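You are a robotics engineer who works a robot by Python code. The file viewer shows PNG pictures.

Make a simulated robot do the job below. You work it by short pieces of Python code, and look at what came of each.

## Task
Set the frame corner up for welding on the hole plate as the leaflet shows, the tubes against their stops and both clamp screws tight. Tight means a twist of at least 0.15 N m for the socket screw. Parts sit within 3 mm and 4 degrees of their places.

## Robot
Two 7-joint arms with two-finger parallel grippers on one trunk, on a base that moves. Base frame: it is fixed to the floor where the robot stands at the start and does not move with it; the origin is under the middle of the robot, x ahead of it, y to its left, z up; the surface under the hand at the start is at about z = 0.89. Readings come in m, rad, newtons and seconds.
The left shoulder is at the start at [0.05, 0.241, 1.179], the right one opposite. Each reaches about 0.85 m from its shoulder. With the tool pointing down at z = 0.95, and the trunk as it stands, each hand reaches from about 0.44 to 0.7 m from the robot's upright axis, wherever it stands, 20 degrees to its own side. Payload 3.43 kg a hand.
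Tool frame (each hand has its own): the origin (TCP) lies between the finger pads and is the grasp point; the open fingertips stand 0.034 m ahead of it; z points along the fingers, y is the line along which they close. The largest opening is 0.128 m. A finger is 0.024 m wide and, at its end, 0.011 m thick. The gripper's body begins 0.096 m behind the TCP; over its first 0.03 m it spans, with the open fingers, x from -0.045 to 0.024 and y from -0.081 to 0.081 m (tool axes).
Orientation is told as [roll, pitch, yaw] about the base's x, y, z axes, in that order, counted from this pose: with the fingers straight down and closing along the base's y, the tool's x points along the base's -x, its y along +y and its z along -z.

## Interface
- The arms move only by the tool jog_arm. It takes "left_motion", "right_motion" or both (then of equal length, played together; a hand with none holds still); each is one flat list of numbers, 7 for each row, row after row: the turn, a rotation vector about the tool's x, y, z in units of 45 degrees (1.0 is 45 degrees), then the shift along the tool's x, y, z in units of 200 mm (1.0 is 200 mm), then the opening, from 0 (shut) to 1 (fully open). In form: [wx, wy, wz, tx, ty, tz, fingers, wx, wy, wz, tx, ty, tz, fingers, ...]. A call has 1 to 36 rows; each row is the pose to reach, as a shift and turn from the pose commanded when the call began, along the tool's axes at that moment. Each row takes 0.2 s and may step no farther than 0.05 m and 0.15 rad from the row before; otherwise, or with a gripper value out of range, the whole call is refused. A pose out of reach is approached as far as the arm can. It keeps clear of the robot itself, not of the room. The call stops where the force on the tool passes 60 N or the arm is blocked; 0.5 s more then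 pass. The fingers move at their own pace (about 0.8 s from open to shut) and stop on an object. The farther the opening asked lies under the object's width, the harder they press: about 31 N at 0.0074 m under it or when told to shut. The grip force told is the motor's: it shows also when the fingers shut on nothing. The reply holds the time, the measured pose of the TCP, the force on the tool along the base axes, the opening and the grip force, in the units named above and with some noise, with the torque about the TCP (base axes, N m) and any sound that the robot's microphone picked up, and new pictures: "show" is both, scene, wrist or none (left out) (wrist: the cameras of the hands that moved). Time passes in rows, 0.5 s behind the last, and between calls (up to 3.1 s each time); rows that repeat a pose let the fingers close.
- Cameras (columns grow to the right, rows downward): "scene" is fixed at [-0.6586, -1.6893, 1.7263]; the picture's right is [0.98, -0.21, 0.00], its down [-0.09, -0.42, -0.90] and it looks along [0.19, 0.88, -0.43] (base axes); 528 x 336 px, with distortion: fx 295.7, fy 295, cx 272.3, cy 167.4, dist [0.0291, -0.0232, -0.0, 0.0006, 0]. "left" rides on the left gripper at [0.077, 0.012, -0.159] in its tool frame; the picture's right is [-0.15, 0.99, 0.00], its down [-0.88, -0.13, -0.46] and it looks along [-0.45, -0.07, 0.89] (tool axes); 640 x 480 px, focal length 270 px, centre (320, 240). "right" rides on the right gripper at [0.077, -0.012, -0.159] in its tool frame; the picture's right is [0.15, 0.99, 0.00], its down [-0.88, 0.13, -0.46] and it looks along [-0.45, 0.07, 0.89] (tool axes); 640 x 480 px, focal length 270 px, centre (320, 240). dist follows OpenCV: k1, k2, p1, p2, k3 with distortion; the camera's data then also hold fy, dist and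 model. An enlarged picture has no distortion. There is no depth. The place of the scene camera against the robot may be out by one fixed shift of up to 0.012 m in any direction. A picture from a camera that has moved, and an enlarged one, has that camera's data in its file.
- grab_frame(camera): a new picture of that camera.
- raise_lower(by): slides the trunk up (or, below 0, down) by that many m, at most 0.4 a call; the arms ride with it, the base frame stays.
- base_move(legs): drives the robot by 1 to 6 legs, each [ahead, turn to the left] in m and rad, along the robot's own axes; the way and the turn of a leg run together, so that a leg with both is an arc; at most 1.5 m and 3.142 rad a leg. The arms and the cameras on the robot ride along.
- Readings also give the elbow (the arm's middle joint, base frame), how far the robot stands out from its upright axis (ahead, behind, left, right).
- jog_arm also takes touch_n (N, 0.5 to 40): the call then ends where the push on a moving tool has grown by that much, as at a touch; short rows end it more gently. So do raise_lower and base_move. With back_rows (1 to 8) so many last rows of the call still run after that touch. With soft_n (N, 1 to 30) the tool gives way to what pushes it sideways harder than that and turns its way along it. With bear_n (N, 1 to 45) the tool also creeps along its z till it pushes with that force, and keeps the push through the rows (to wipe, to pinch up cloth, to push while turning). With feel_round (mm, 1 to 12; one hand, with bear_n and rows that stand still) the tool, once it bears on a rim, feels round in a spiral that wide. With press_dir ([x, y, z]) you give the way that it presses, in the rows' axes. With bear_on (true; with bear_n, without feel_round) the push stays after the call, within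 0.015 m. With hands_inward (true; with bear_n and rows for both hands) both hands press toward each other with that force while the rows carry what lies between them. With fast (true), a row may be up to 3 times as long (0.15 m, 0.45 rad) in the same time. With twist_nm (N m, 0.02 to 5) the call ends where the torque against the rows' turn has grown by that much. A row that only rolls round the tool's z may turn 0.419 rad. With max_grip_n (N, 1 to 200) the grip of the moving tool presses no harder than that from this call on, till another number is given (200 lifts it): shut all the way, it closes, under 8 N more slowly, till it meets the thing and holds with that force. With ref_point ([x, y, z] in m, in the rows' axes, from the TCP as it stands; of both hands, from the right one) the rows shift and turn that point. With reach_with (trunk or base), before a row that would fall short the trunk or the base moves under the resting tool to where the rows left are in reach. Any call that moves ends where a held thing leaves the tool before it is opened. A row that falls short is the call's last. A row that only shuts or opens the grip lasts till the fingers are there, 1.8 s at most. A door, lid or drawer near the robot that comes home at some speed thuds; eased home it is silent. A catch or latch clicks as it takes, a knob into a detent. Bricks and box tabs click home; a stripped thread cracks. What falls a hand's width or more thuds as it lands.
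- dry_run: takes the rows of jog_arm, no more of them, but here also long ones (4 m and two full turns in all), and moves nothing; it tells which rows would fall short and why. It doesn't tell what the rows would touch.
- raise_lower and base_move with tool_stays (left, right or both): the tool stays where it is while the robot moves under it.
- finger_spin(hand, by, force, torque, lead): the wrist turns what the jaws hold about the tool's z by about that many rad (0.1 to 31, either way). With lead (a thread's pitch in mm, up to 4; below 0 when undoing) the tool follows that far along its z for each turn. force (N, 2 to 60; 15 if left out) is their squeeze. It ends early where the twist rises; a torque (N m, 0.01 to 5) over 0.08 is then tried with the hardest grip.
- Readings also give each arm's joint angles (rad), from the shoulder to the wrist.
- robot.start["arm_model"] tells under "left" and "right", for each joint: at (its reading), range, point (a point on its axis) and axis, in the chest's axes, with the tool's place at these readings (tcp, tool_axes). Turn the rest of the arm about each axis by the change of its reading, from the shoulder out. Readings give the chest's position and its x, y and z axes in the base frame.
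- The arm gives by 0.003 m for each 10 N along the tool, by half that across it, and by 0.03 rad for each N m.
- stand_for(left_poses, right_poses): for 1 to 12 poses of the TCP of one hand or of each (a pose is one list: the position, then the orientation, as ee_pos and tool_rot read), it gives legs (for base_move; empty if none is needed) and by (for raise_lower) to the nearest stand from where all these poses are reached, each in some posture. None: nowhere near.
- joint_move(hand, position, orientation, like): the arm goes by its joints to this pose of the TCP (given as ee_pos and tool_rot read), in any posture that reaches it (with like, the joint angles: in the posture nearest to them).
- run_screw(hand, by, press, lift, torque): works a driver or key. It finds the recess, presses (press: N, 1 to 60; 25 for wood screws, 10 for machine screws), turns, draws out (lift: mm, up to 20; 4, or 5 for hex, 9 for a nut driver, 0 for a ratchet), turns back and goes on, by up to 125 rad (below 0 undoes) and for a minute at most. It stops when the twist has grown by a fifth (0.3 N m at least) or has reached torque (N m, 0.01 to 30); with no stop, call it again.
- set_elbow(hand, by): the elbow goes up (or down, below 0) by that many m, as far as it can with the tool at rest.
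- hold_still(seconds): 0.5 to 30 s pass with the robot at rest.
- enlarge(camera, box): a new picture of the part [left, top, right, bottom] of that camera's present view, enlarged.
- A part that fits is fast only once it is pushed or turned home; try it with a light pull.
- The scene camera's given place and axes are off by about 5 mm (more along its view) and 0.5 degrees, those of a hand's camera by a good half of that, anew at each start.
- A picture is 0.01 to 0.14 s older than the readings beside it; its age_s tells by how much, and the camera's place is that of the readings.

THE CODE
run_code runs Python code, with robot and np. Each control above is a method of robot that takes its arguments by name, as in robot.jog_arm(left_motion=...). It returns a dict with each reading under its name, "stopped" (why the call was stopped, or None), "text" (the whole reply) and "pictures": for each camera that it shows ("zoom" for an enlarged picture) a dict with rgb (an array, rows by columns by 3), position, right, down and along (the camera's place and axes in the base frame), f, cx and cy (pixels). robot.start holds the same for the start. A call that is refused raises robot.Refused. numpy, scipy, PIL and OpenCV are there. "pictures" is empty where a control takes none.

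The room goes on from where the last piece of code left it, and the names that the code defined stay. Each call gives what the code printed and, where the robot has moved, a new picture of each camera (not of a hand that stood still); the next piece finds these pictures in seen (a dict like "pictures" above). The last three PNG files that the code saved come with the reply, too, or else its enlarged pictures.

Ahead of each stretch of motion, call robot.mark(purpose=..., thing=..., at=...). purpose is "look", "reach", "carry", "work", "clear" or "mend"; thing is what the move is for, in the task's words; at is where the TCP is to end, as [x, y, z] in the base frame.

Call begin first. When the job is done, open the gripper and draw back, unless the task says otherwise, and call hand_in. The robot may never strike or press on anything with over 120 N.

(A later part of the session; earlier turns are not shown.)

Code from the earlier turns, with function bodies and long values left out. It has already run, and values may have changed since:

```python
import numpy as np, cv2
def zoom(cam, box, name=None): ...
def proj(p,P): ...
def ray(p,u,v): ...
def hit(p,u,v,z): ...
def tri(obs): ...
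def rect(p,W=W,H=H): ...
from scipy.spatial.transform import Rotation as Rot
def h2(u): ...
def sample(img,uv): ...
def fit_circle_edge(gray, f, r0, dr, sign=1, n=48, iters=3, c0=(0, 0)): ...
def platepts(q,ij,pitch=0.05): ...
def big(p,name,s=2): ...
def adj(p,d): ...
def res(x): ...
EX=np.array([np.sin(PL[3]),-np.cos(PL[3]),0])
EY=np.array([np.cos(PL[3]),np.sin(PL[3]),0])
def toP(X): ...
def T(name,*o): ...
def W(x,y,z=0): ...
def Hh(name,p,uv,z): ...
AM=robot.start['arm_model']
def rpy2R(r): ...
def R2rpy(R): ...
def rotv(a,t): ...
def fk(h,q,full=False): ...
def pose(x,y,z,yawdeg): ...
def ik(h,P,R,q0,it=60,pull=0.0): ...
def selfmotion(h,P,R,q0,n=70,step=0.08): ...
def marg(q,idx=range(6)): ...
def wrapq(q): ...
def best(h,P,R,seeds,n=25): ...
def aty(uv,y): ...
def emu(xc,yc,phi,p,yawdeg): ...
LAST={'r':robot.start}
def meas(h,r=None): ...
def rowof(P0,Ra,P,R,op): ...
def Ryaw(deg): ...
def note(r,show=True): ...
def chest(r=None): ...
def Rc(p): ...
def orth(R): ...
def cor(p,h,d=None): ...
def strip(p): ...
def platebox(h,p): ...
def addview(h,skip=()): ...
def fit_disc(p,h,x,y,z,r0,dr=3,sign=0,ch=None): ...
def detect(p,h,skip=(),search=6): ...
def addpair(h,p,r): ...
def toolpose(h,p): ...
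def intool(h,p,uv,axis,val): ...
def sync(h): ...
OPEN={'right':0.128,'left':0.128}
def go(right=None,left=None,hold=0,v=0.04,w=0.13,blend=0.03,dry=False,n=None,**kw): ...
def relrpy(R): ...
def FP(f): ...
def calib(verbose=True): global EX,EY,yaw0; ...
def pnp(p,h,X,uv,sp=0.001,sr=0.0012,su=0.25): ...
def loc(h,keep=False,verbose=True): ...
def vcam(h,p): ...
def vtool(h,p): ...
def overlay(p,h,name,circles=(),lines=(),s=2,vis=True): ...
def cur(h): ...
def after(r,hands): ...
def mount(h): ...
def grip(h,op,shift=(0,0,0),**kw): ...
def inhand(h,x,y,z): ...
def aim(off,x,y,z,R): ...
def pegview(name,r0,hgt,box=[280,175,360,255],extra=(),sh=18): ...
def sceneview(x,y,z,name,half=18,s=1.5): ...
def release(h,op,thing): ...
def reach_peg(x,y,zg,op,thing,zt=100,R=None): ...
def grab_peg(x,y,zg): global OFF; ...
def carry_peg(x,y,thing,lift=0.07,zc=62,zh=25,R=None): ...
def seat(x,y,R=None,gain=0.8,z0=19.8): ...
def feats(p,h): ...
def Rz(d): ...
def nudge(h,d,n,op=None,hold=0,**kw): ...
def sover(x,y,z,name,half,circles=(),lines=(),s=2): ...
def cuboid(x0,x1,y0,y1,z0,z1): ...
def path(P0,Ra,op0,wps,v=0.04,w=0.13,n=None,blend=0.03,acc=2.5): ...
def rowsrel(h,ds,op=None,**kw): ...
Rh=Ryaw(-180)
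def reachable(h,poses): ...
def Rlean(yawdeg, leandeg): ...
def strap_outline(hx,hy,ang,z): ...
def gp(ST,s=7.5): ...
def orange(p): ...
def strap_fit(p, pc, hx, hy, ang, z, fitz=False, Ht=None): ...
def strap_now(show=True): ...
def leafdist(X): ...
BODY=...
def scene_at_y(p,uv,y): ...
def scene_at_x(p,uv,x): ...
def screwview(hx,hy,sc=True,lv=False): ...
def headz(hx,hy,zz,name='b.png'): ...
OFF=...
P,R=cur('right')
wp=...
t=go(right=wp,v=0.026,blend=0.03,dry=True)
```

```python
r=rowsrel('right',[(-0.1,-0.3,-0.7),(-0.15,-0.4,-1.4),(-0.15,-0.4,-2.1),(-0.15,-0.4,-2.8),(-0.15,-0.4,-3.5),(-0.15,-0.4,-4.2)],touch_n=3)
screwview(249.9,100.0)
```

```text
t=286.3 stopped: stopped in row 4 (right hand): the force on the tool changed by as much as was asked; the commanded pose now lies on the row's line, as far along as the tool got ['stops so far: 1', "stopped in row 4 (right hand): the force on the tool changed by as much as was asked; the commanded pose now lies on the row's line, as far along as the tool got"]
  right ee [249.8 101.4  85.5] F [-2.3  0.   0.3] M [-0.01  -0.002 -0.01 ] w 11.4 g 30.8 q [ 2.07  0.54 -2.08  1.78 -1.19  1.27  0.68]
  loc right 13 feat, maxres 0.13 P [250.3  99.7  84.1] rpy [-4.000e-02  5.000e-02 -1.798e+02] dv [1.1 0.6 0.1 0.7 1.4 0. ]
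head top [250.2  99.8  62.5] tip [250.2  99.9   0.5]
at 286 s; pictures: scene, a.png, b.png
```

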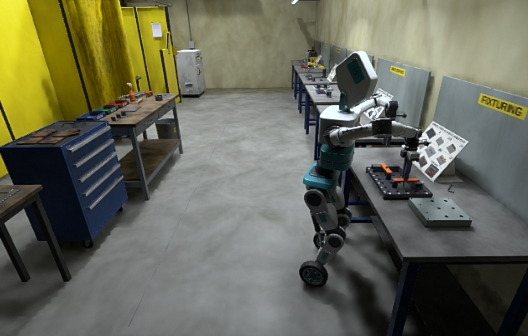

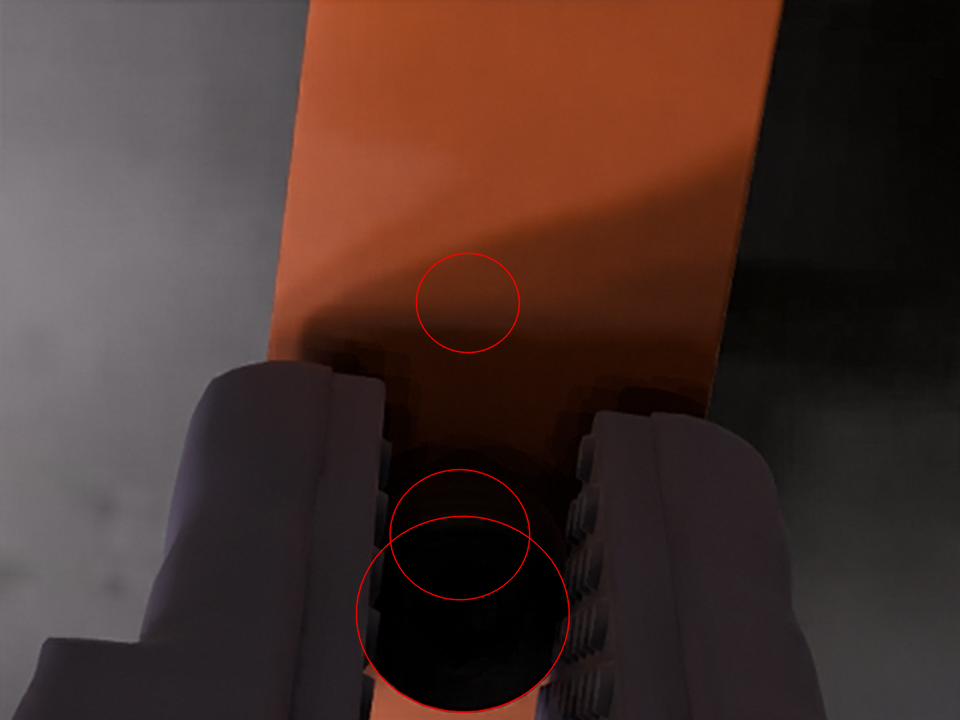

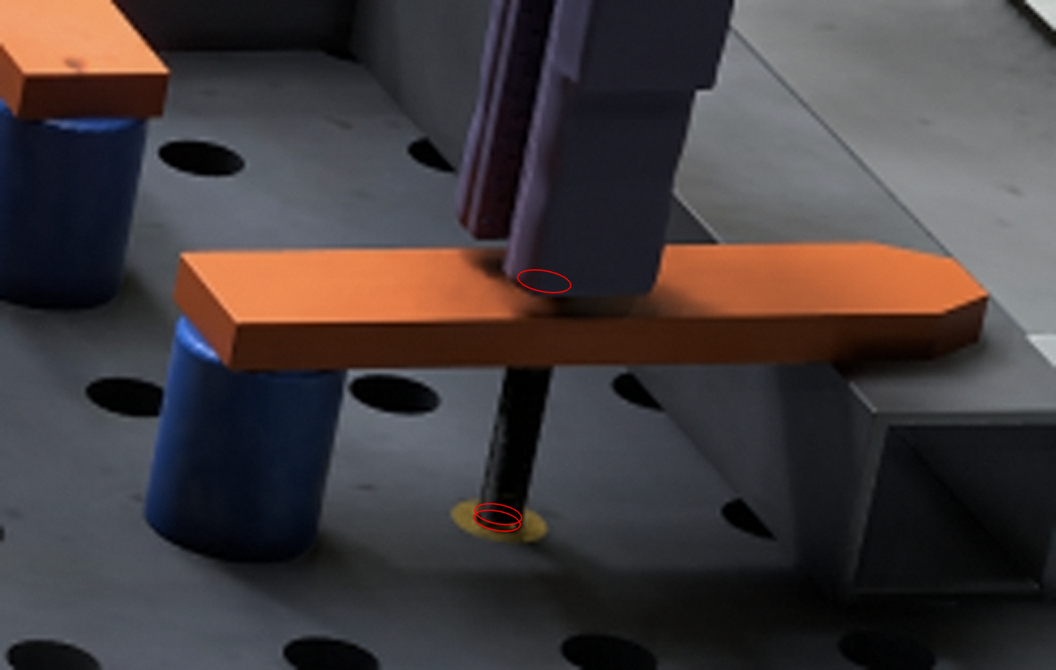

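```python
sover(250,100,4,'b.png',6,[(250,100,0,4),(250,100,0,8),(250,100,10,4)])
r=robot.hold_still(seconds=0.5); print(FP(r['right_force']),FP(np.array(r['right_moment'])*100)/100)
```

```text
[-3.  -0.8 -0.4] [-0.002  0.01  -0.01 ]
at 287 s; pictures: scene, b.png
```

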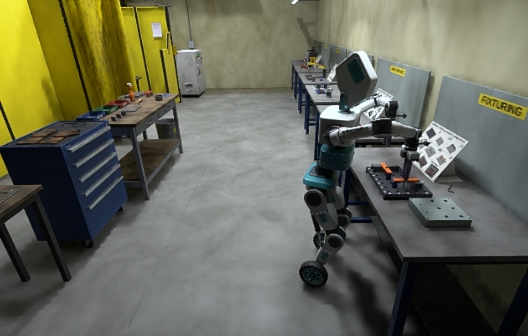

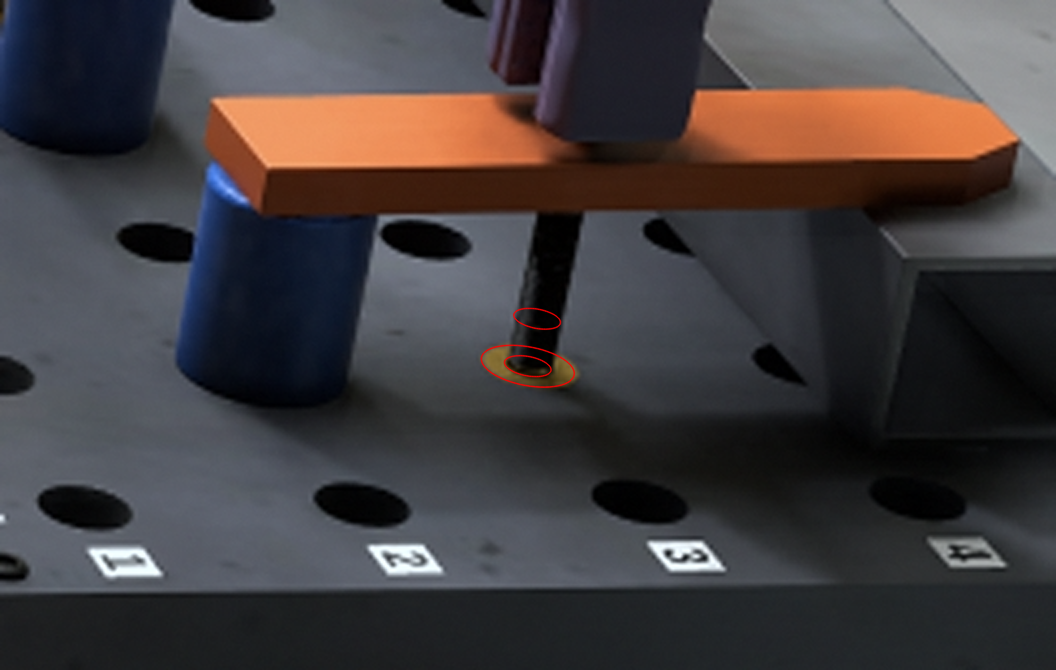

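```python
robot.mark(purpose='work',thing='clamp screw',at=list(W(250,100,80)))
r=robot.finger_spin(hand='right',by=9.2,force=15,torque=0.08,lead=1.25); after(r,['right']); OPEN['right']=r['right_width']
headz(250,100,60.6)
big(zoom('right',[295,170,345,230]),'a.png')
```

```text
t=322.2 stopped: None ['stops so far: 1', 'fingers rolled: 9.198', 'strokes: 5']
  right ee [251.  101.2  82.2] F [ 0.2 -0.6 -0.1] M [-0.027 -0.016 -0.01 ] w 19.9 g 0.0 q [ 1.71  0.61 -1.64  1.77 -1.45  1.57  0.55]
  loc right 10 feat, maxres 0.16 P [250.5  99.8  81.9] rpy [ 4.0000e-02 -6.7000e-01 -1.6735e+02] dv [-1.9  0.2  0.2  0.8  1.  -0.6]
at 322 s; pictures: scene, right, b.png, a.png
```

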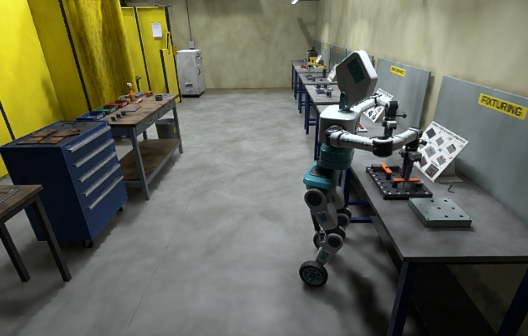

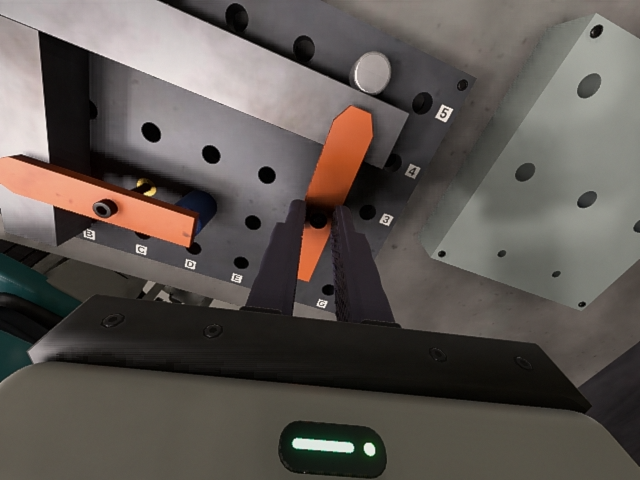

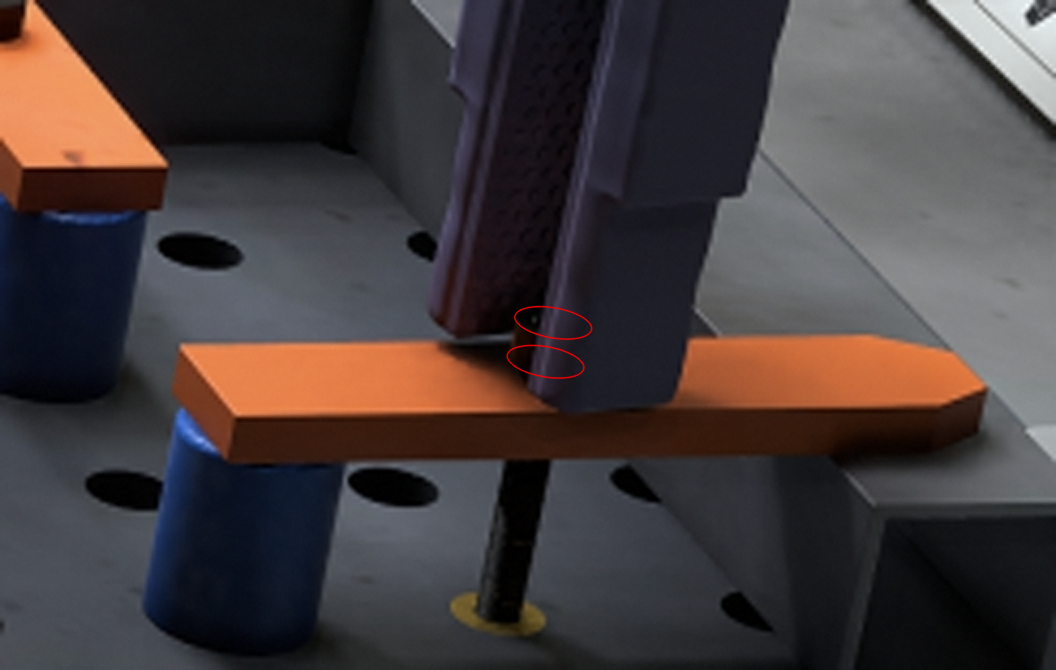

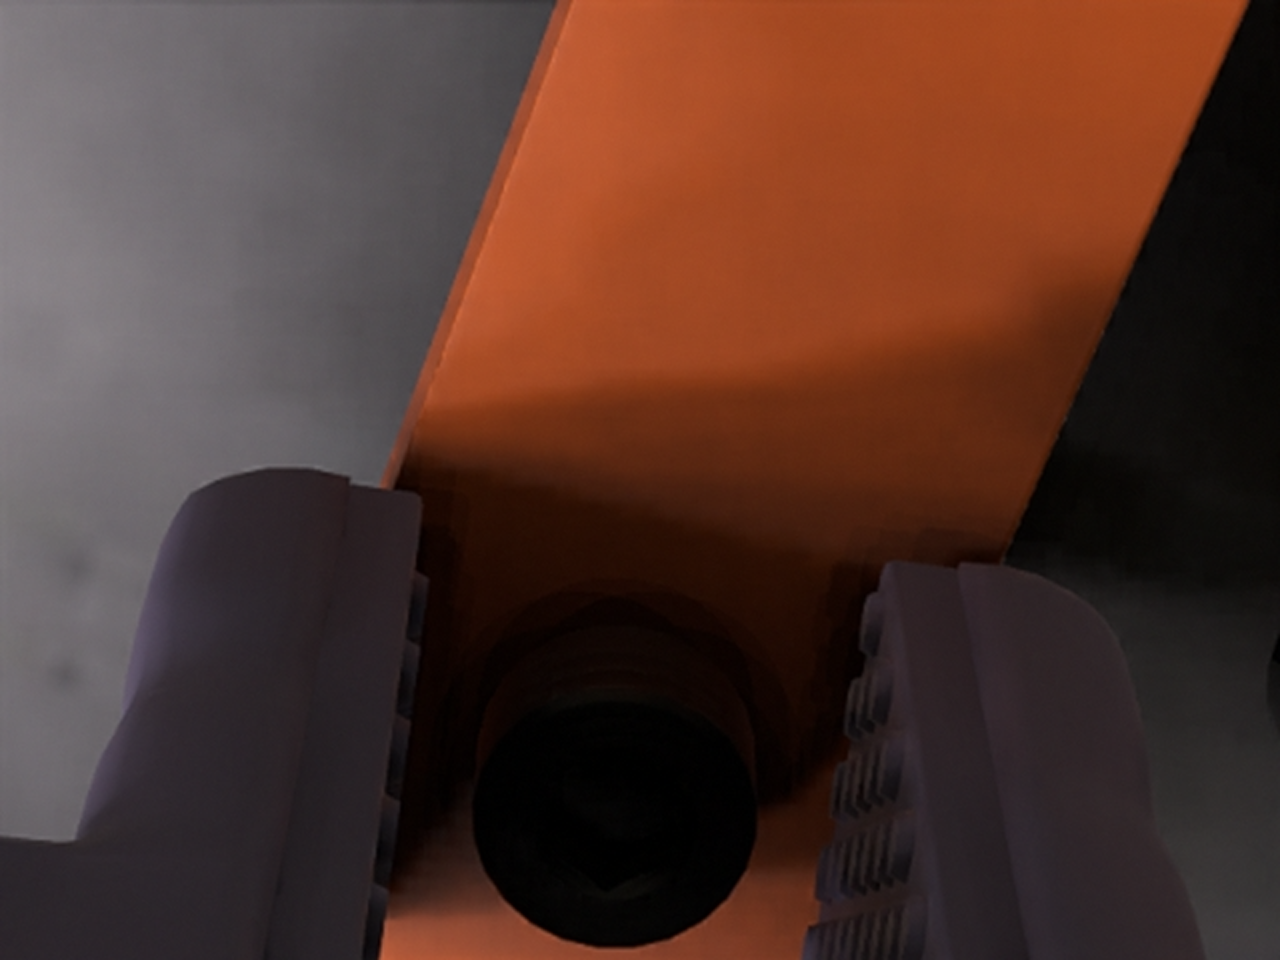

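```python
r=robot.finger_spin(hand='right',by=15,force=15,torque=0.08,lead=1.25); after(r,['right']); OPEN['right']=r['right_width']
headz(250,100,58)
big(zoom('right',[295,170,345,230]),'a.png')
```

```text
t=378.9 stopped: None ['stops so far: 1', 'fingers rolled: 14.992', 'strokes: 7']
  right ee [249.8 100.6  81. ] F [0.3 1.2 0.7] M [0. 0. 0.] w 21.6 g 0.0 q [ 1.46  0.6  -1.33  1.77 -1.61  1.77 -0.15]
  loc right 9 feat, maxres 0.06 P [250.5 100.2  79. ] rpy [  -0.64   -0.5  -127.07] dv [ 0.9 -0.2  0.7 -0.5  1.   0.5]
at 379 s; pictures: scene, right, b.png, a.png
```

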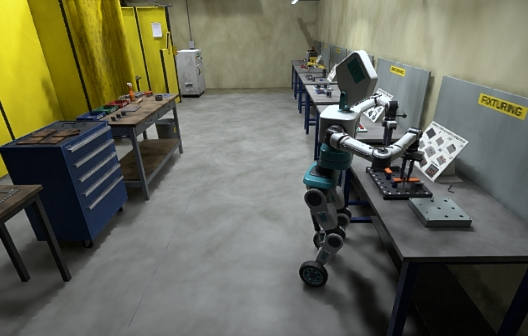

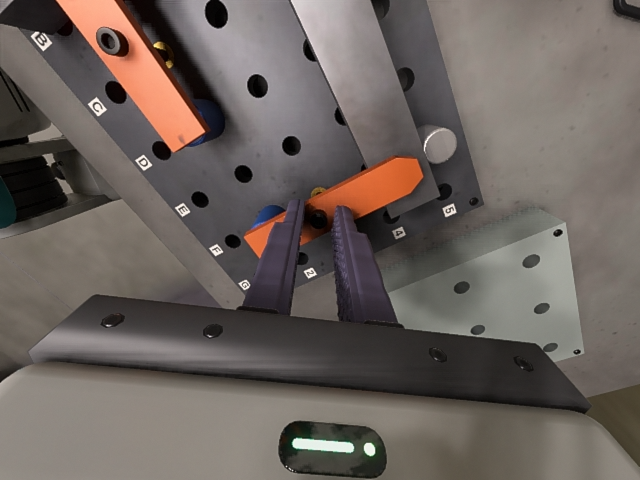

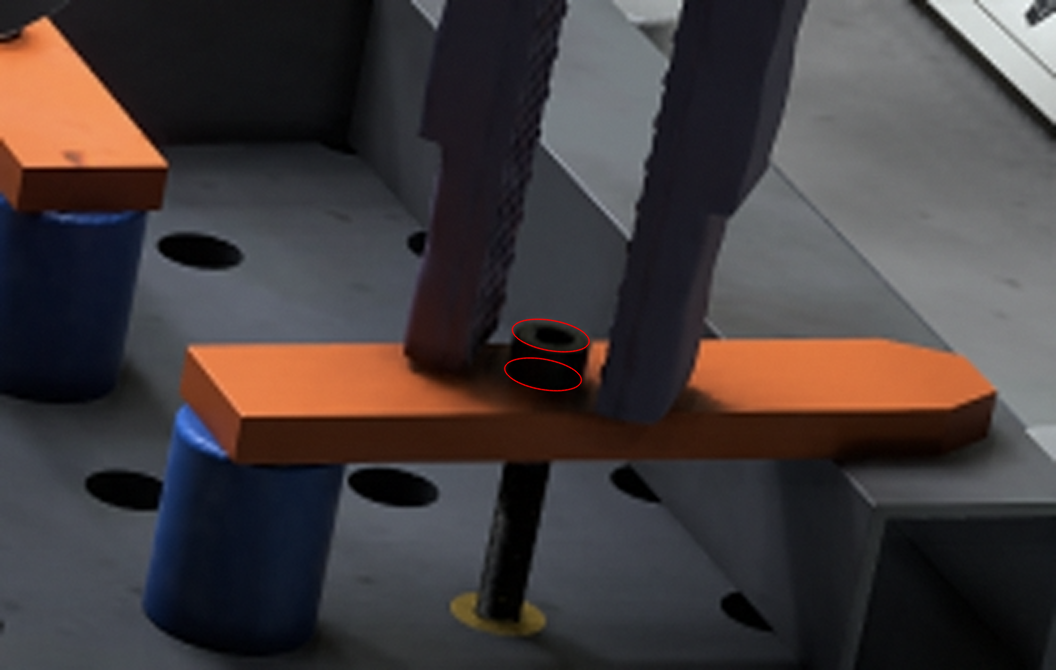

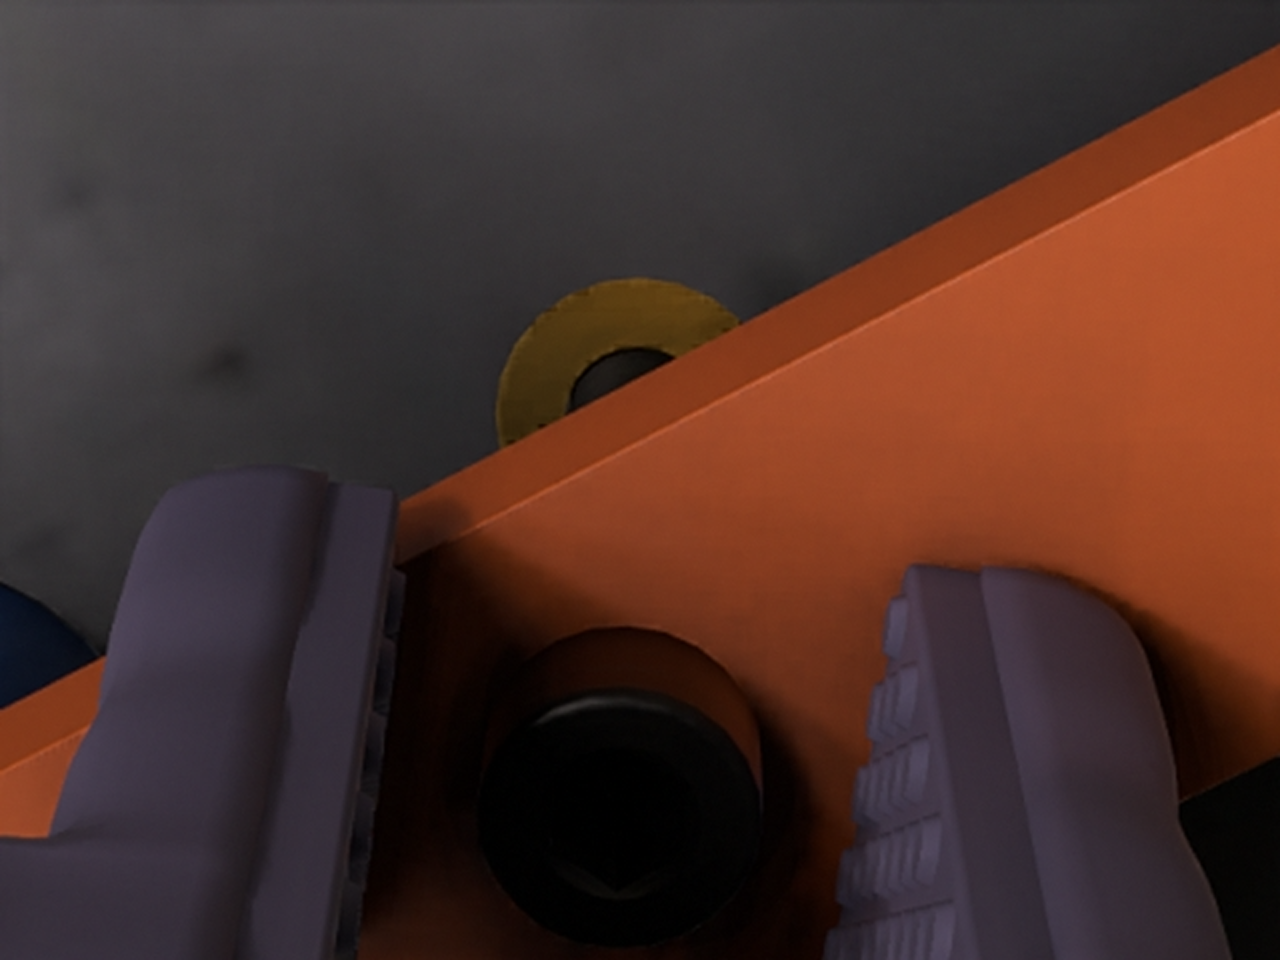

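```python
L=[strap_outline(250,100,90,50)]
overlay(zoom('right',[230,130,450,295]),'right','a.png',circles=[(250,100,58,6.5),(250,100,50,6.5)],lines=L,s=2)
sover(250,100,45,'b.png',14,[(250,100,58,6.5)],L)
sover(210,400,-37,'c.png',16,[],[[(163,431,-37),(230,373,-37),(254,396,-37)]])
```

```text
at 379 s; pictures: a.png, b.png, c.png
```

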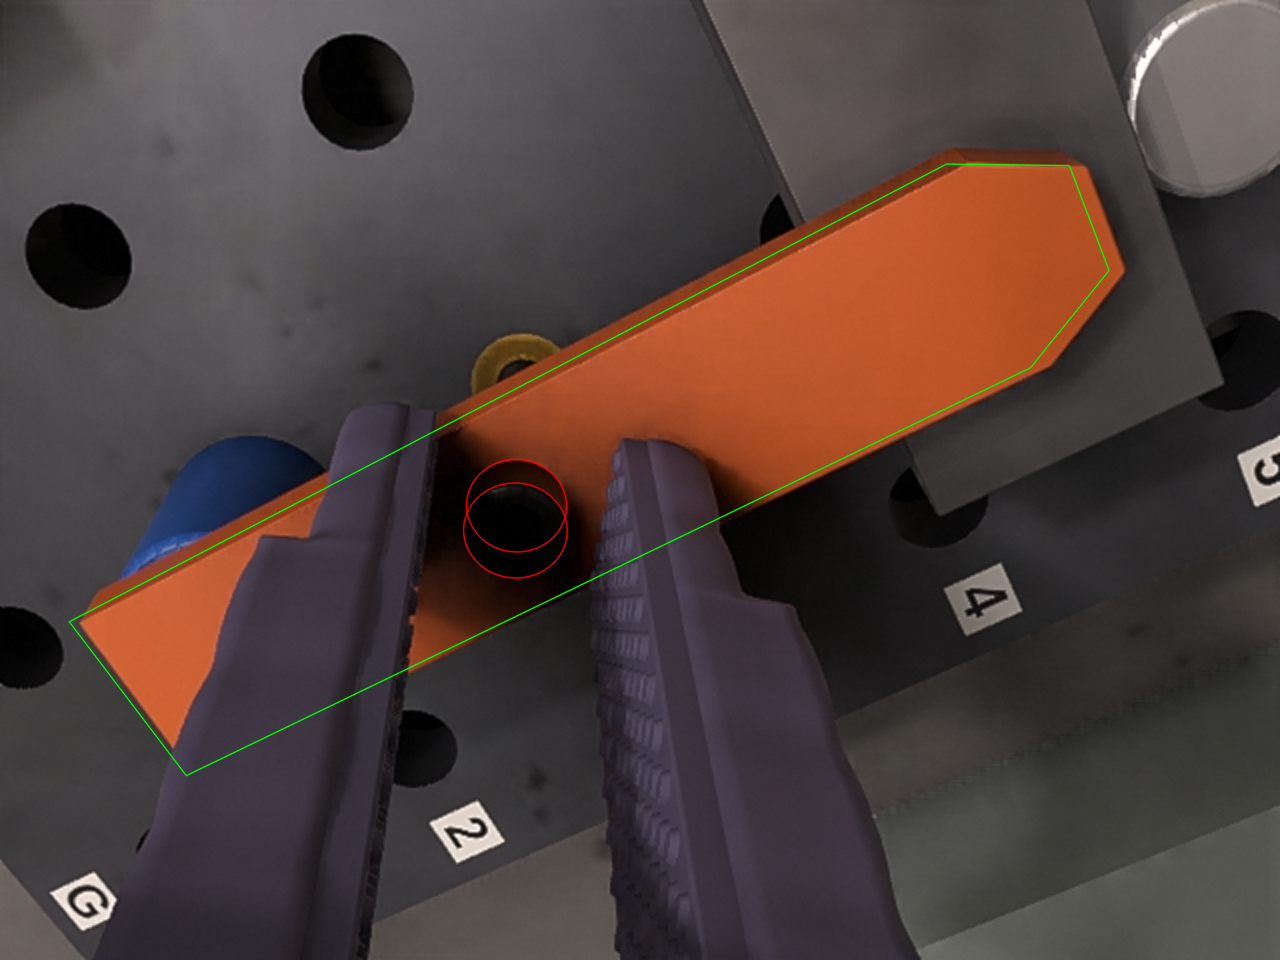

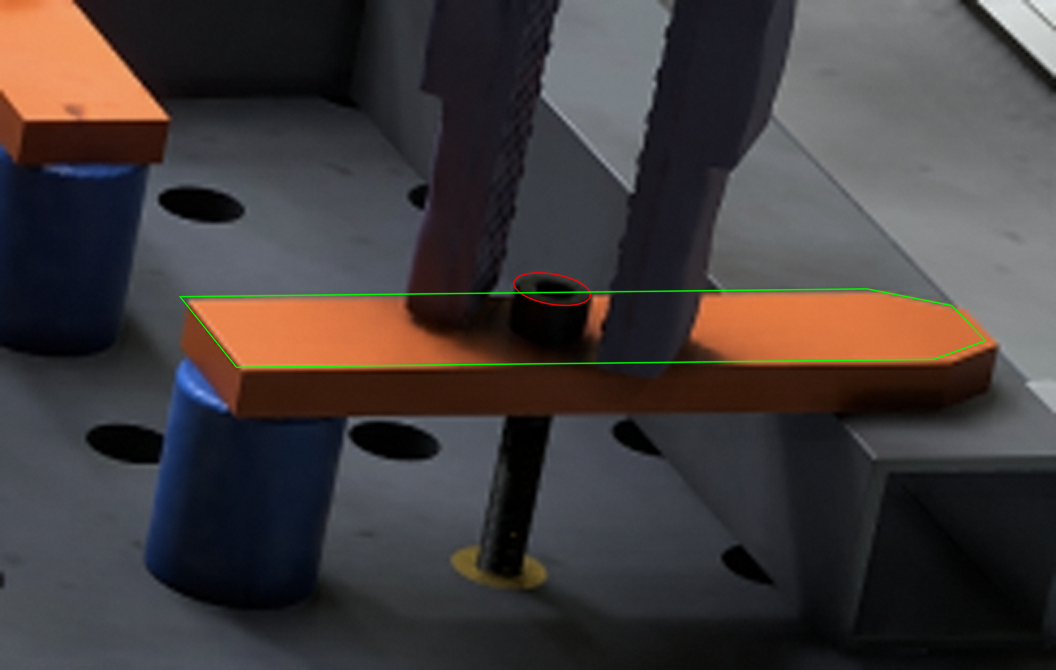

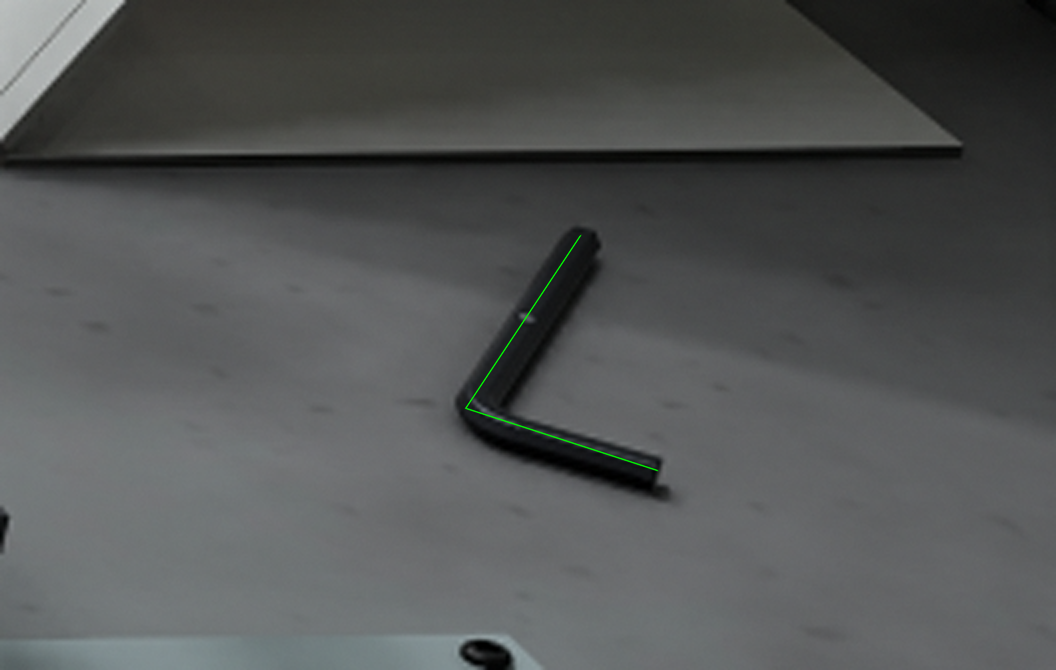

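```python
r=LAST['r']; print(r['text'])
print(BODY if len(BODY)<60 else np.array(BODY).shape)
for h in('left','right'):
    print(h,AM[h]['range'])
    P,Rt,pts,axs=fk(h,r[h+'_joint angles'],True); c,Rc=chest(r)
    print([toP(c+Rc@p) for p in pts],toP(c+Rc@P))
```

```text
time_s: 378.9
left_ee_pos: [0.4752, 0.0008, 1.0318]
left_tool_rot: [0.001, 0.004, 2.93]
left_force: [0.1, 0.1, -0.4]
left_mean force: [-0.02, 0.14, -0.19]
left_moment: [-0.02, 0.0, -0.04]
left_width: 0.0479
left_grasp_force: 0.0
left_joint angles: [1.923, 1.075, -1.607, 2.304, -1.267, 1.662, 1.625]
left_elbow: [0.5361, 0.2949, 1.2324]
right_ee_pos: [0.3743, -0.3761, 0.9756]
right_tool_rot: [-0.012, -0.009, -2.428]
right_force: [1.1, -0.5, 0.7]
right_mean force: [-0.05, -0.08, -0.09]
right_moment: [0.0, 0.0, 0.0]
right_width: 0.0216
right_grasp_force: 0.0
right_joint angles: [1.464, 0.597, -1.332, 1.77, -1.613, 1.773, -0.154]
right_elbow: [0.1187, -0.516, 1.1513]
trunk travel left (down, up): [-0.349, 0.052]
robot x, y, heading: [0.0789, -0.0095, -0.602]
stands out: [0.521, 0.28, 0.563, 0.464]
chest position: [0.0813, -0.0078, 1.1776]
chest axes: [[0.8254, -0.5646, 0.0], [0.5646, 0.8254, 0.0], [0.0, 0.0, 1.0]]
stops so far: 1
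fingers rolled: 14.992
strokes: 7
(111, 3)
left [[-1.15192, 2.96706], [-0.40143, 2.56563], [-2.56563, 2.56563], [0.03491, 2.51327], [-2.86234, 2.86234], [-2.00713, 2.00713], [-3.00197, 3.00197]]
[array([-193.7, -149.7,  283. ]), array([-253.3, -125.2,  283. ]), array([-313.2,  -55.7,  298.3]), array([-437.8,  118.3,  339.3]), array([-341.9,  131.7,  354. ]), array([-139. ,  119.9,  372.4]), array([-139.1,  120.1,  317.4])] [-139.2  120.9  136.4]
right [[-1.15192, 2.96706], [-0.40143, 2.56563], [-2.56563, 2.56563], [0.03491, 2.51327], [-2.86234, 2.86234], [-2.00713, 2.00713], [-3.00197, 3.00197]]
[array([ 133.4, -283.8,  283. ]), array([ 193. , -308.2,  283. ]), array([ 270.4, -257.2,  274.8]), array([ 440.4, -121.8,  259.1]), array([389.2, -40. , 276.4]), array([250. , 104. , 315.3]), array([250. , 103.2, 260.3])] [250.1 100.6  79.3]
at 379 s; pictures: none, as the robot has not moved
```

```python
AX=np.array([*LAST['r']['robot x, y, heading'][:2],0]); print('axis',toP(AX))
def Rz(a): return rotv(np.array([0,0,1.]),a)
def chest_at(turn,dz=0):
    c,Rc=chest(); return AX+Rz(turn)@(c-AX)+[0,0,dz], Rz(turn)@Rc
def trypose(h,P,R,turn=0,dz=0,seed=None):
    c,Rc=chest_at(turn,dz); s=seed if seed is not None else LAST['r'][h+'_joint angles']
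    b=best(h,Rc.T@(P-c),Rc.T@R,[s],n=14)
    return None if b is None else (round(b[0],2),b[1].round(2),toP(c+Rc@b[2]))
def Rhor(al,pitch=0):
    a=np.radians(al); z=EX*np.cos(a)+EY*np.sin(a); x=np.array([0,0,1.]); R=np.stack([x,np.cross(z,x),z],1)
    return R@rotv(np.array([0,1.,0]),np.radians(pitch))
KB=np.array([230,373.]); KL=np.array([np.cos(np.radians(139)),np.sin(np.radians(139))])
for d in (45,48,52):
    g=KB+d*KL; P=W(*g,-11); R=Ryaw(49)
    print(d,g.round(1),'leaf',min(leafdist(P+R@b) for b in BODY).round(1))
g=KB+48*KL
for t in (0.5,0.55,0.6,0.66):
    print(t,trypose('right',W(*g,-11),Ryaw(49),t,seed=[1.5,0.6,-1.4,0.8,-1.5,1.5,2.6]))
for al in (140,160,180):
    print('hand',al,trypose('right',W(190,85,140),Rhor(al),0.03,seed=[1.5,0.6,-1.4,1.8,0,0.8,0]),trypose('left',W(170,90,190),Ryaw(al),0.03))
for ps in (130,160,190,220):
    print('tight',ps,trypose('left',W(100,50,142),Ryaw(ps),0.03),trypose('left',W(250,100,142),Ryaw(ps),0.03))
```

```text
axis [ -46.9 -265.  -894.6]
45 [196.  402.5] leaf 30.5
48 [193.8 404.5] leaf 28.2
52 [190.8 407.1] leaf 25.3
0.5 (np.float64(0.55), array([ 1.52,  0.41, -1.74,  0.59, -1.44,  1.43,  2.57]), array([257.6, 113.5, 264.9]))
0.55 (np.float64(0.62), array([ 1.57,  0.53, -1.85,  0.73, -1.36,  1.38,  2.63]), array([274.4, 119.5, 276.5]))
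0.6 (np.float64(0.63), array([ 1.58,  0.64, -1.85,  0.84, -1.38,  1.37,  2.68]), array([288. , 124.4, 279.9]))
0.66 (np.float64(0.64), array([ 1.59,  0.77, -1.85,  0.96, -1.4 ,  1.37,  2.72]), array([300.5, 129.4, 282.6]))
hand 140 (np.float64(0.37), array([ 0.26,  1.14, -0.59,  2.15, -0.49,  0.47, -1.59]), array([ 471.9, -349.6,  152.6])) (np.float64(0.36), array([ 1.97, -0.04, -1.6 ,  1.35, -1.17,  1.62,  1.05]), array([-127.9,  123.7,  403.9]))
hand 160 (np.float64(0.67), array([ 0.53,  0.99, -0.7 ,  1.84, -0.54,  0.98, -1.51]), array([ 466.5, -291.3,  133.8])) (np.float64(0.36), array([ 1.99, -0.04, -1.63,  1.35, -1.14,  1.6 ,  1.39]), array([-128.5,  121.5,  409.1]))
hand 180 (np.float64(0.69), array([ 1.37,  0.91, -1.73,  1.51, -0.02,  1.32, -1.91]), array([ 482.2, -193.5,  238.3])) (np.float64(0.36), array([ 1.95, -0.04, -1.57,  1.35, -1.2 ,  1.64,  1.75]), array([-127. ,  126.3,  397.3]))
tight 130 (np.float64(0.55), array([ 2.01,  0.15, -1.69,  1.79, -1.16,  1.43,  1.07]), array([-184.3,  141.8,  411.4])) (np.float64(0.08), array([ 1.81, -0.32, -1.57,  0.91, -1.34,  1.65,  0.73]), array([-49.1,  88.9, 350.7]))
tight 160 (np.float64(0.55), array([ 2.04,  0.15, -1.73,  1.79, -1.13,  1.4 ,  1.58]), array([-184.4,  137.6,  420.1])) (np.float64(0.08), array([ 1.83, -0.32, -1.6 ,  0.91, -1.31,  1.63,  1.25]), array([-49.5,  87.8, 355.1]))
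tight 190 (np.float64(0.56), array([ 2.  ,  0.15, -1.68,  1.79, -1.17,  1.44,  2.12]), array([-184.2,  143.1,  408.5])) (np.float64(0.08), array([ 1.79, -0.32, -1.55,  0.91, -1.37,  1.66,  1.78]), array([-48.8,  89.7, 347.3]))
tight 220 (np.float64(0.55), array([ 2.03,  0.15, -1.72,  1.79, -1.14,  1.41,  2.63]), array([-184.4,  138.8,  417.8])) (np.float64(0.08), array([ 1.82, -0.32, -1.58,  0.91, -1.33,  1.64,  2.3 ]), array([-49.3,  88.6, 352.3]))
at 379 s; pictures: none, as the robot has not moved
```

```python
TURN=0.58
def pre(P,R,t=TURN): return AX+Rz(-t)@(P-AX), Rz(-t)@R
Ph,Rh_=pre(W(212,375,70),Ryaw(-311)); print(toP(Ph),relrpy(Rh_))
P,R=cur('right'); p0=toP(P)
wp=[(W(p0[0],p0[1],103),Ryaw(-133),0.028),(W(385,105,115),Ryaw(-238),0.028),(Ph,Rh_,0.028)]
print(len(path(P,R,OPEN['right'],wp,0.04,0.14,blend=0.012)))
print(go(right=wp,w=0.14,blend=0.012,dry=True))
for p_,r_,o in path(P,R,OPEN['right'],wp,0.04,0.14,blend=0.012)[:8]: print(toP(p_),relrpy(r_))
```

```text
[520.4 128.5  70. ] [ 0.    0.   15.77]
Traceback (most recent call last):
  File "code111", line 4, in <module>
    P,R=cur('right'); p0=toP(P)
        ~~~^^^^^^^^^
  File "code29", line 2, in cur
    def cur(h): return vtool(h,sync(h))
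                       ~~~~~^^^^^^^^^^^
  File "code28", line 32, in vtool
    Pg,Rg=toolpose(h,p); a=cor(p,h); b=vcam(h,p); D=Rc(b)@Rc(a).T
          ~~~~~~~~^^^^^
  File "code22", line 11, in toolpose
    t,Rm=mount(h); R=orth(Rc(p))@Rm.T; return p['position']-R@t,R
                          ~~^^^
TypeError: 'numpy.ndarray' object is not callable
at 379 s; pictures: none, as the robot has not moved
```

```python
import linecache,re,types
defs={}
for i in range(1,112):
    src=''.join(linecache.getlines('code%d'%i))
    for m in re.finditer(r'^def (\w+)\(.*$',src,re.M): defs.setdefault(m.group(1),[]).append((i,m.group(0)))
for k,v in defs.items():
    if not callable(globals().get(k)) or k in('Rz','pre','trypose','Rhor','chest_at'): print(k,v)
used=set()
def names(co):
    s=set(co.co_names)
    for c_ in co.co_consts:
        if isinstance(c_,types.CodeType): s|=names(c_)
    return s
for k in defs:
    f_=globals().get(k)
    if isinstance(f_,types.FunctionType): used|={n for n in names(f_.__code__) if n in globals() and not callable(globals()[n])}
print(sorted(used)); print(sorted(defs))
```

```text
Rc [(18, "def Rc(p): return np.stack([p['right'],p['down'],p['along']],1)")]
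Rz [(43, "def Rz(d): return Rot.from_euler('z',np.radians(d)).as_matrix()"), (110, 'def Rz(a): return rotv(np.array([0,0,1.]),a)')]
chest_at [(110, 'def chest_at(turn,dz=0):')]
trypose [(110, 'def trypose(h,P,R,turn=0,dz=0,seed=None):')]
Rhor [(110, 'def Rhor(al,pitch=0):')]
pre [(111, 'def pre(P,R,t=TURN): return AX+Rz(-t)@(P-AX), Rz(-t)@R')]
['AM', 'AX', 'CAL', 'CAMP', 'D0', 'DANG', 'DEC', 'EX', 'EY', 'FY', 'Image', 'KEEP', 'LAST', 'LIM', 'LOG', 'MOUNT', 'OFF', 'OFFS', 'OPEN', 'PAIRS', 'PL', 'R0', 'Rc', 'Rg', 'S0', 'TIP', 'TRH', 'VIEWS', 'VIS', 'ab', 'cv2', 'det', 'dirs', 'ims', 'ndi', 'np', 'robot', 'x', 'yaw0']
['FP', 'Hh', 'R2rpy', 'Rc', 'Rhor', 'Rlean', 'Ryaw', 'Rz', 'T', 'W', 'addpair', 'addview', 'adj', 'after', 'aim', 'aty', 'best', 'big', 'calib', 'carry_peg', 'chest', 'chest_at', 'cor', 'cuboid', 'cur', 'detect', 'emu', 'feats', 'fit_circle_edge', 'fit_disc', 'fk', 'go', 'gp', 'grab_peg', 'grip', 'h2', 'headz', 'hit', 'ik', 'inhand', 'intool', 'leafdist', 'loc', 'marg', 'meas', 'mount', 'note', 'nudge', 'orange', 'orth', 'overlay', 'path', 'pegview', 'platebox', 'platepts', 'pnp', 'pose', 'pre', 'proj', 'ray', 'reach_peg', 'reachable', 'rect', 'release', 'relrpy', 'res', 'rotv', 'rowof', 'rowsrel', 'rpy2R', 'sample', 'scene_at_x', 'scene_at_y', 'sceneview', 'screwview', 'seat', 'selfmotion', 'sover', 'strap_fit', 'strap_now', 'strap_outline', 'strip', 'sync', 'toP', 'toolpose', 'tri', 'trypose', 'vcam', 'vtool', 'wrapq', 'zoom']
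at 379 s; pictures: none, as the robot has not moved
```

```python
def Rc(p): return np.stack([p['right'],p['down'],p['along']],1)
def Rz(d): return Rot.from_euler('z',np.radians(d)).as_matrix()
def Rzr(a): return Rz(np.degrees(a))
def chest_at(turn,dz=0):
    c_,Rq=chest(); return AX+Rzr(turn)@(c_-AX)+[0,0,dz], Rzr(turn)@Rq
def pre(P,R,t): return AX+Rzr(-t)@(P-AX), Rzr(-t)@R
Ph,Rh_=pre(W(212,375,70),Ryaw(-311),TURN); print(toP(Ph),relrpy(Rh_))
P,R=cur('right'); p0=toP(P); print(p0,relrpy(R))
wp=[(W(p0[0],p0[1],103),Ryaw(-133),0.028),(W(385,110,115),Ryaw(-238),0.028),(Ph,Rh_,0.028)]
print(len(path(P,R,OPEN['right'],wp,0.04,0.14,blend=0.012)))
print(go(right=wp,w=0.14,blend=0.012,dry=True))
for p_,r_,o in path(P,R,OPEN['right'],wp,0.04,0.14,blend=0.012)[:8]: print(toP(p_),relrpy(r_))
```

```text
[520.4 128.5  70. ] [ 0.    0.   15.77]
[250.5 100.2  79. ] [  -0.64   -0.5  -127.07]
32
right hand would fall short: row 25, 26, 27, 28, 29, 30, 31, 32 (row 25: joint 7 at its end (1 is at the shoulder); short by 0.002 m and 0.89 rad; another posture of the arm reaches the last pose; with reach_with the robot looks for a place from which the rows are in reach)
[250.5 100.2  85.4] [  -0.47   -0.37 -128.66]
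[253.8 100.4 100.6] [   0.      0.   -133.52]
[260.7 100.9 103.8] [   0.      0.   -140.88]
[270.7 101.7 104.8] [   0.      0.   -148.75]
[280.8 102.4 105.7] [   0.      0.   -156.62]
[290.8 103.1 106.6] [   0.     0.  -164.5]
[300.6 103.9 107.5] [   0.      0.   -172.11]
[310.7 104.6 108.4] [   0.      0.   -179.99]
at 379 s; pictures: scene
```

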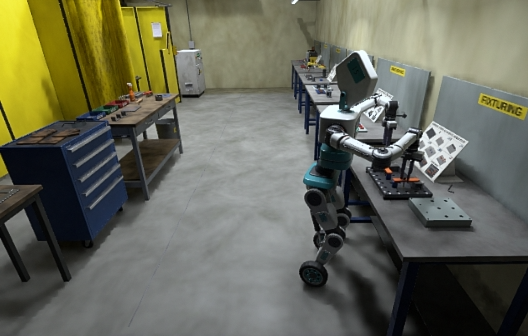

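```python
def go(right=None,left=None,hold=0,v=0.04,w=0.13,blend=0.03,dry=False,n=None,**kw):
    spec={h:x for h,x in(('right',right),('left',left)) if x}
    st={h:cur(h) for h in spec}
    N=n or max(len(path(*st[h],OPEN[h],spec[h],v,w,blend=blend)) for h in spec)
    args={}
    for h in spec:
        ps=path(*st[h],OPEN[h],spec[h],v,w,n=N,blend=blend); ps+=[ps[-1]]*hold
        rows=np.array([rowof(*st[h],P,R,o) for P,R,o in ps],float); prev=np.zeros(3)
        for row in rows:
            a=row[:3].copy(); nn=np.linalg.norm(a)
            if nn>1e-6:
                b=a-8*a/nn
                if np.linalg.norm(b-prev)<np.linalg.norm(a-prev): row[:3]=b
            prev=row[:3].copy()
        args[h+'_motion']=[float(x) for x in rows.ravel()]
    if dry: return robot.dry_run(**args)['text']
    r=robot.jog_arm(**args,**kw)
    for h in spec: OPEN[h]=spec[h][-1][2]
    return after(r,spec)
print(go(right=wp,w=0.14,blend=0.012,dry=True))
```

```text
every row is in reach
at 379 s; pictures: scene
```

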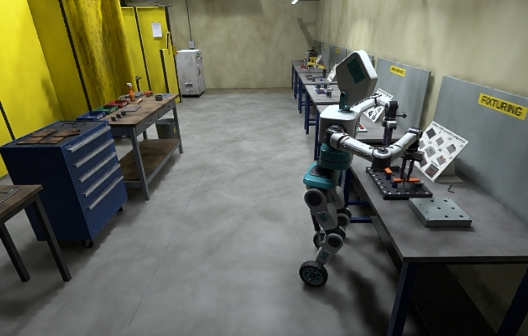

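```python
robot.mark(purpose='reach',thing='hex key',at=list(Ph))
r=go(right=wp,w=0.14,blend=0.012)
print(toP(r['right_elbow']), r['stands out'] if 'stands out' in r else '')
print(reachable('left',[(W(0,100,170),Ryaw(170)),(W(250,100,160),Ryaw(170)),(W(250,100,140),Ryaw(170)),(W(250,100,140),Ryaw(120))]))
```

```text
t=385.6 stopped: None ['stops so far: 1']
  right ee [520.2 128.6  71.9] F [0.1 0.  0.2] M [ 0.022 -0.006  0.   ] w 28.0 g 0.0 q [ 1.52  0.77 -1.39  1.06 -1.68  1.68  2.76]
  loc right 4 feat, maxres 0.29 P [520.7 128.3  71.2] rpy [-0.08  0.27 15.85] dv [ 0.3  0.2  0.9 -0.   0.3  2.6]
[ 469.4 -164.5  278.6] [0.637, 0.28, 0.563, 0.506]
every row is in reach
at 386 s; pictures: scene, right, 965_zoom.png
```

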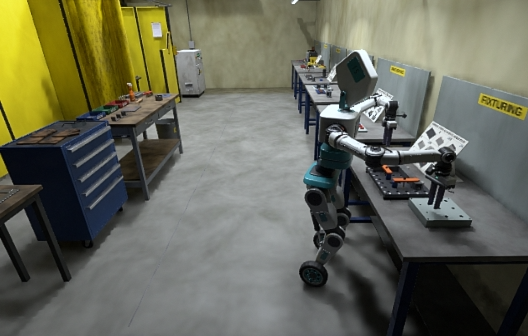

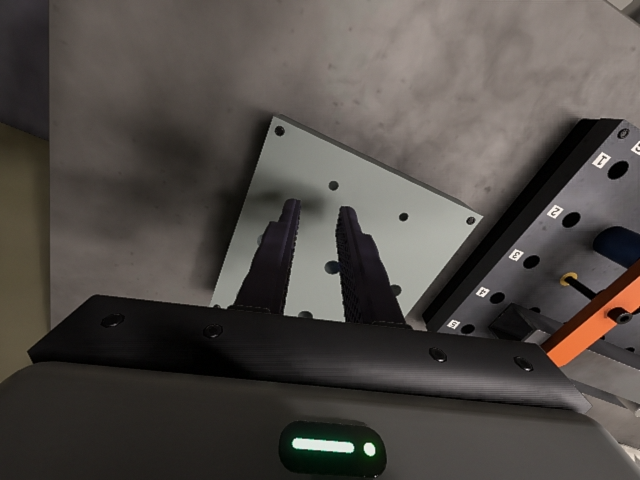

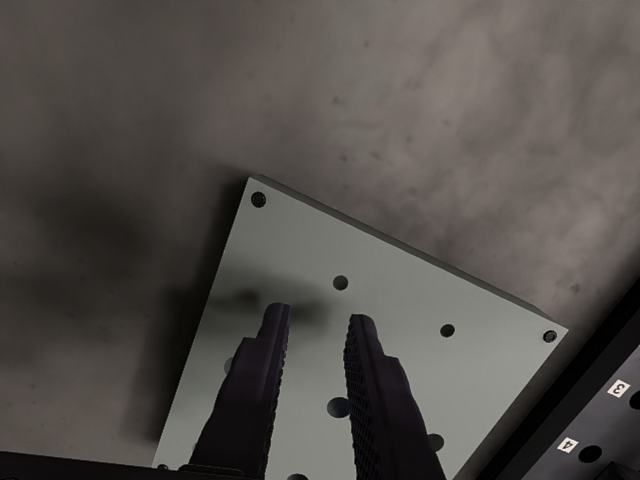

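```python
robot.mark(purpose='reach',thing='hex key',at=list(W(212,375,70)))
r=robot.base_move(legs=[[0,TURN]]); after(r,['right']); print(r['robot x, y, heading'])
KEYL=[[(163,431,-37),(230,373,-37),(254,396,-37)]]
overlay(zoom('right',[220,130,420,300]),'right','a.png',lines=KEYL,s=2)
```

```text
t=387.7 stopped: None ['stops so far: 1']
  right ee [210.2 377.5  71.2] F [ 0.6 -0.2  0.1] M [ 0.014 -0.017 -0.01 ] w 28.0 g 0.1 q [ 1.52  0.77 -1.39  1.06 -1.68  1.68  2.76]
no features
[0.0775, -0.0103, -0.016]
at 388 s; pictures: scene, right, left, a.png
```

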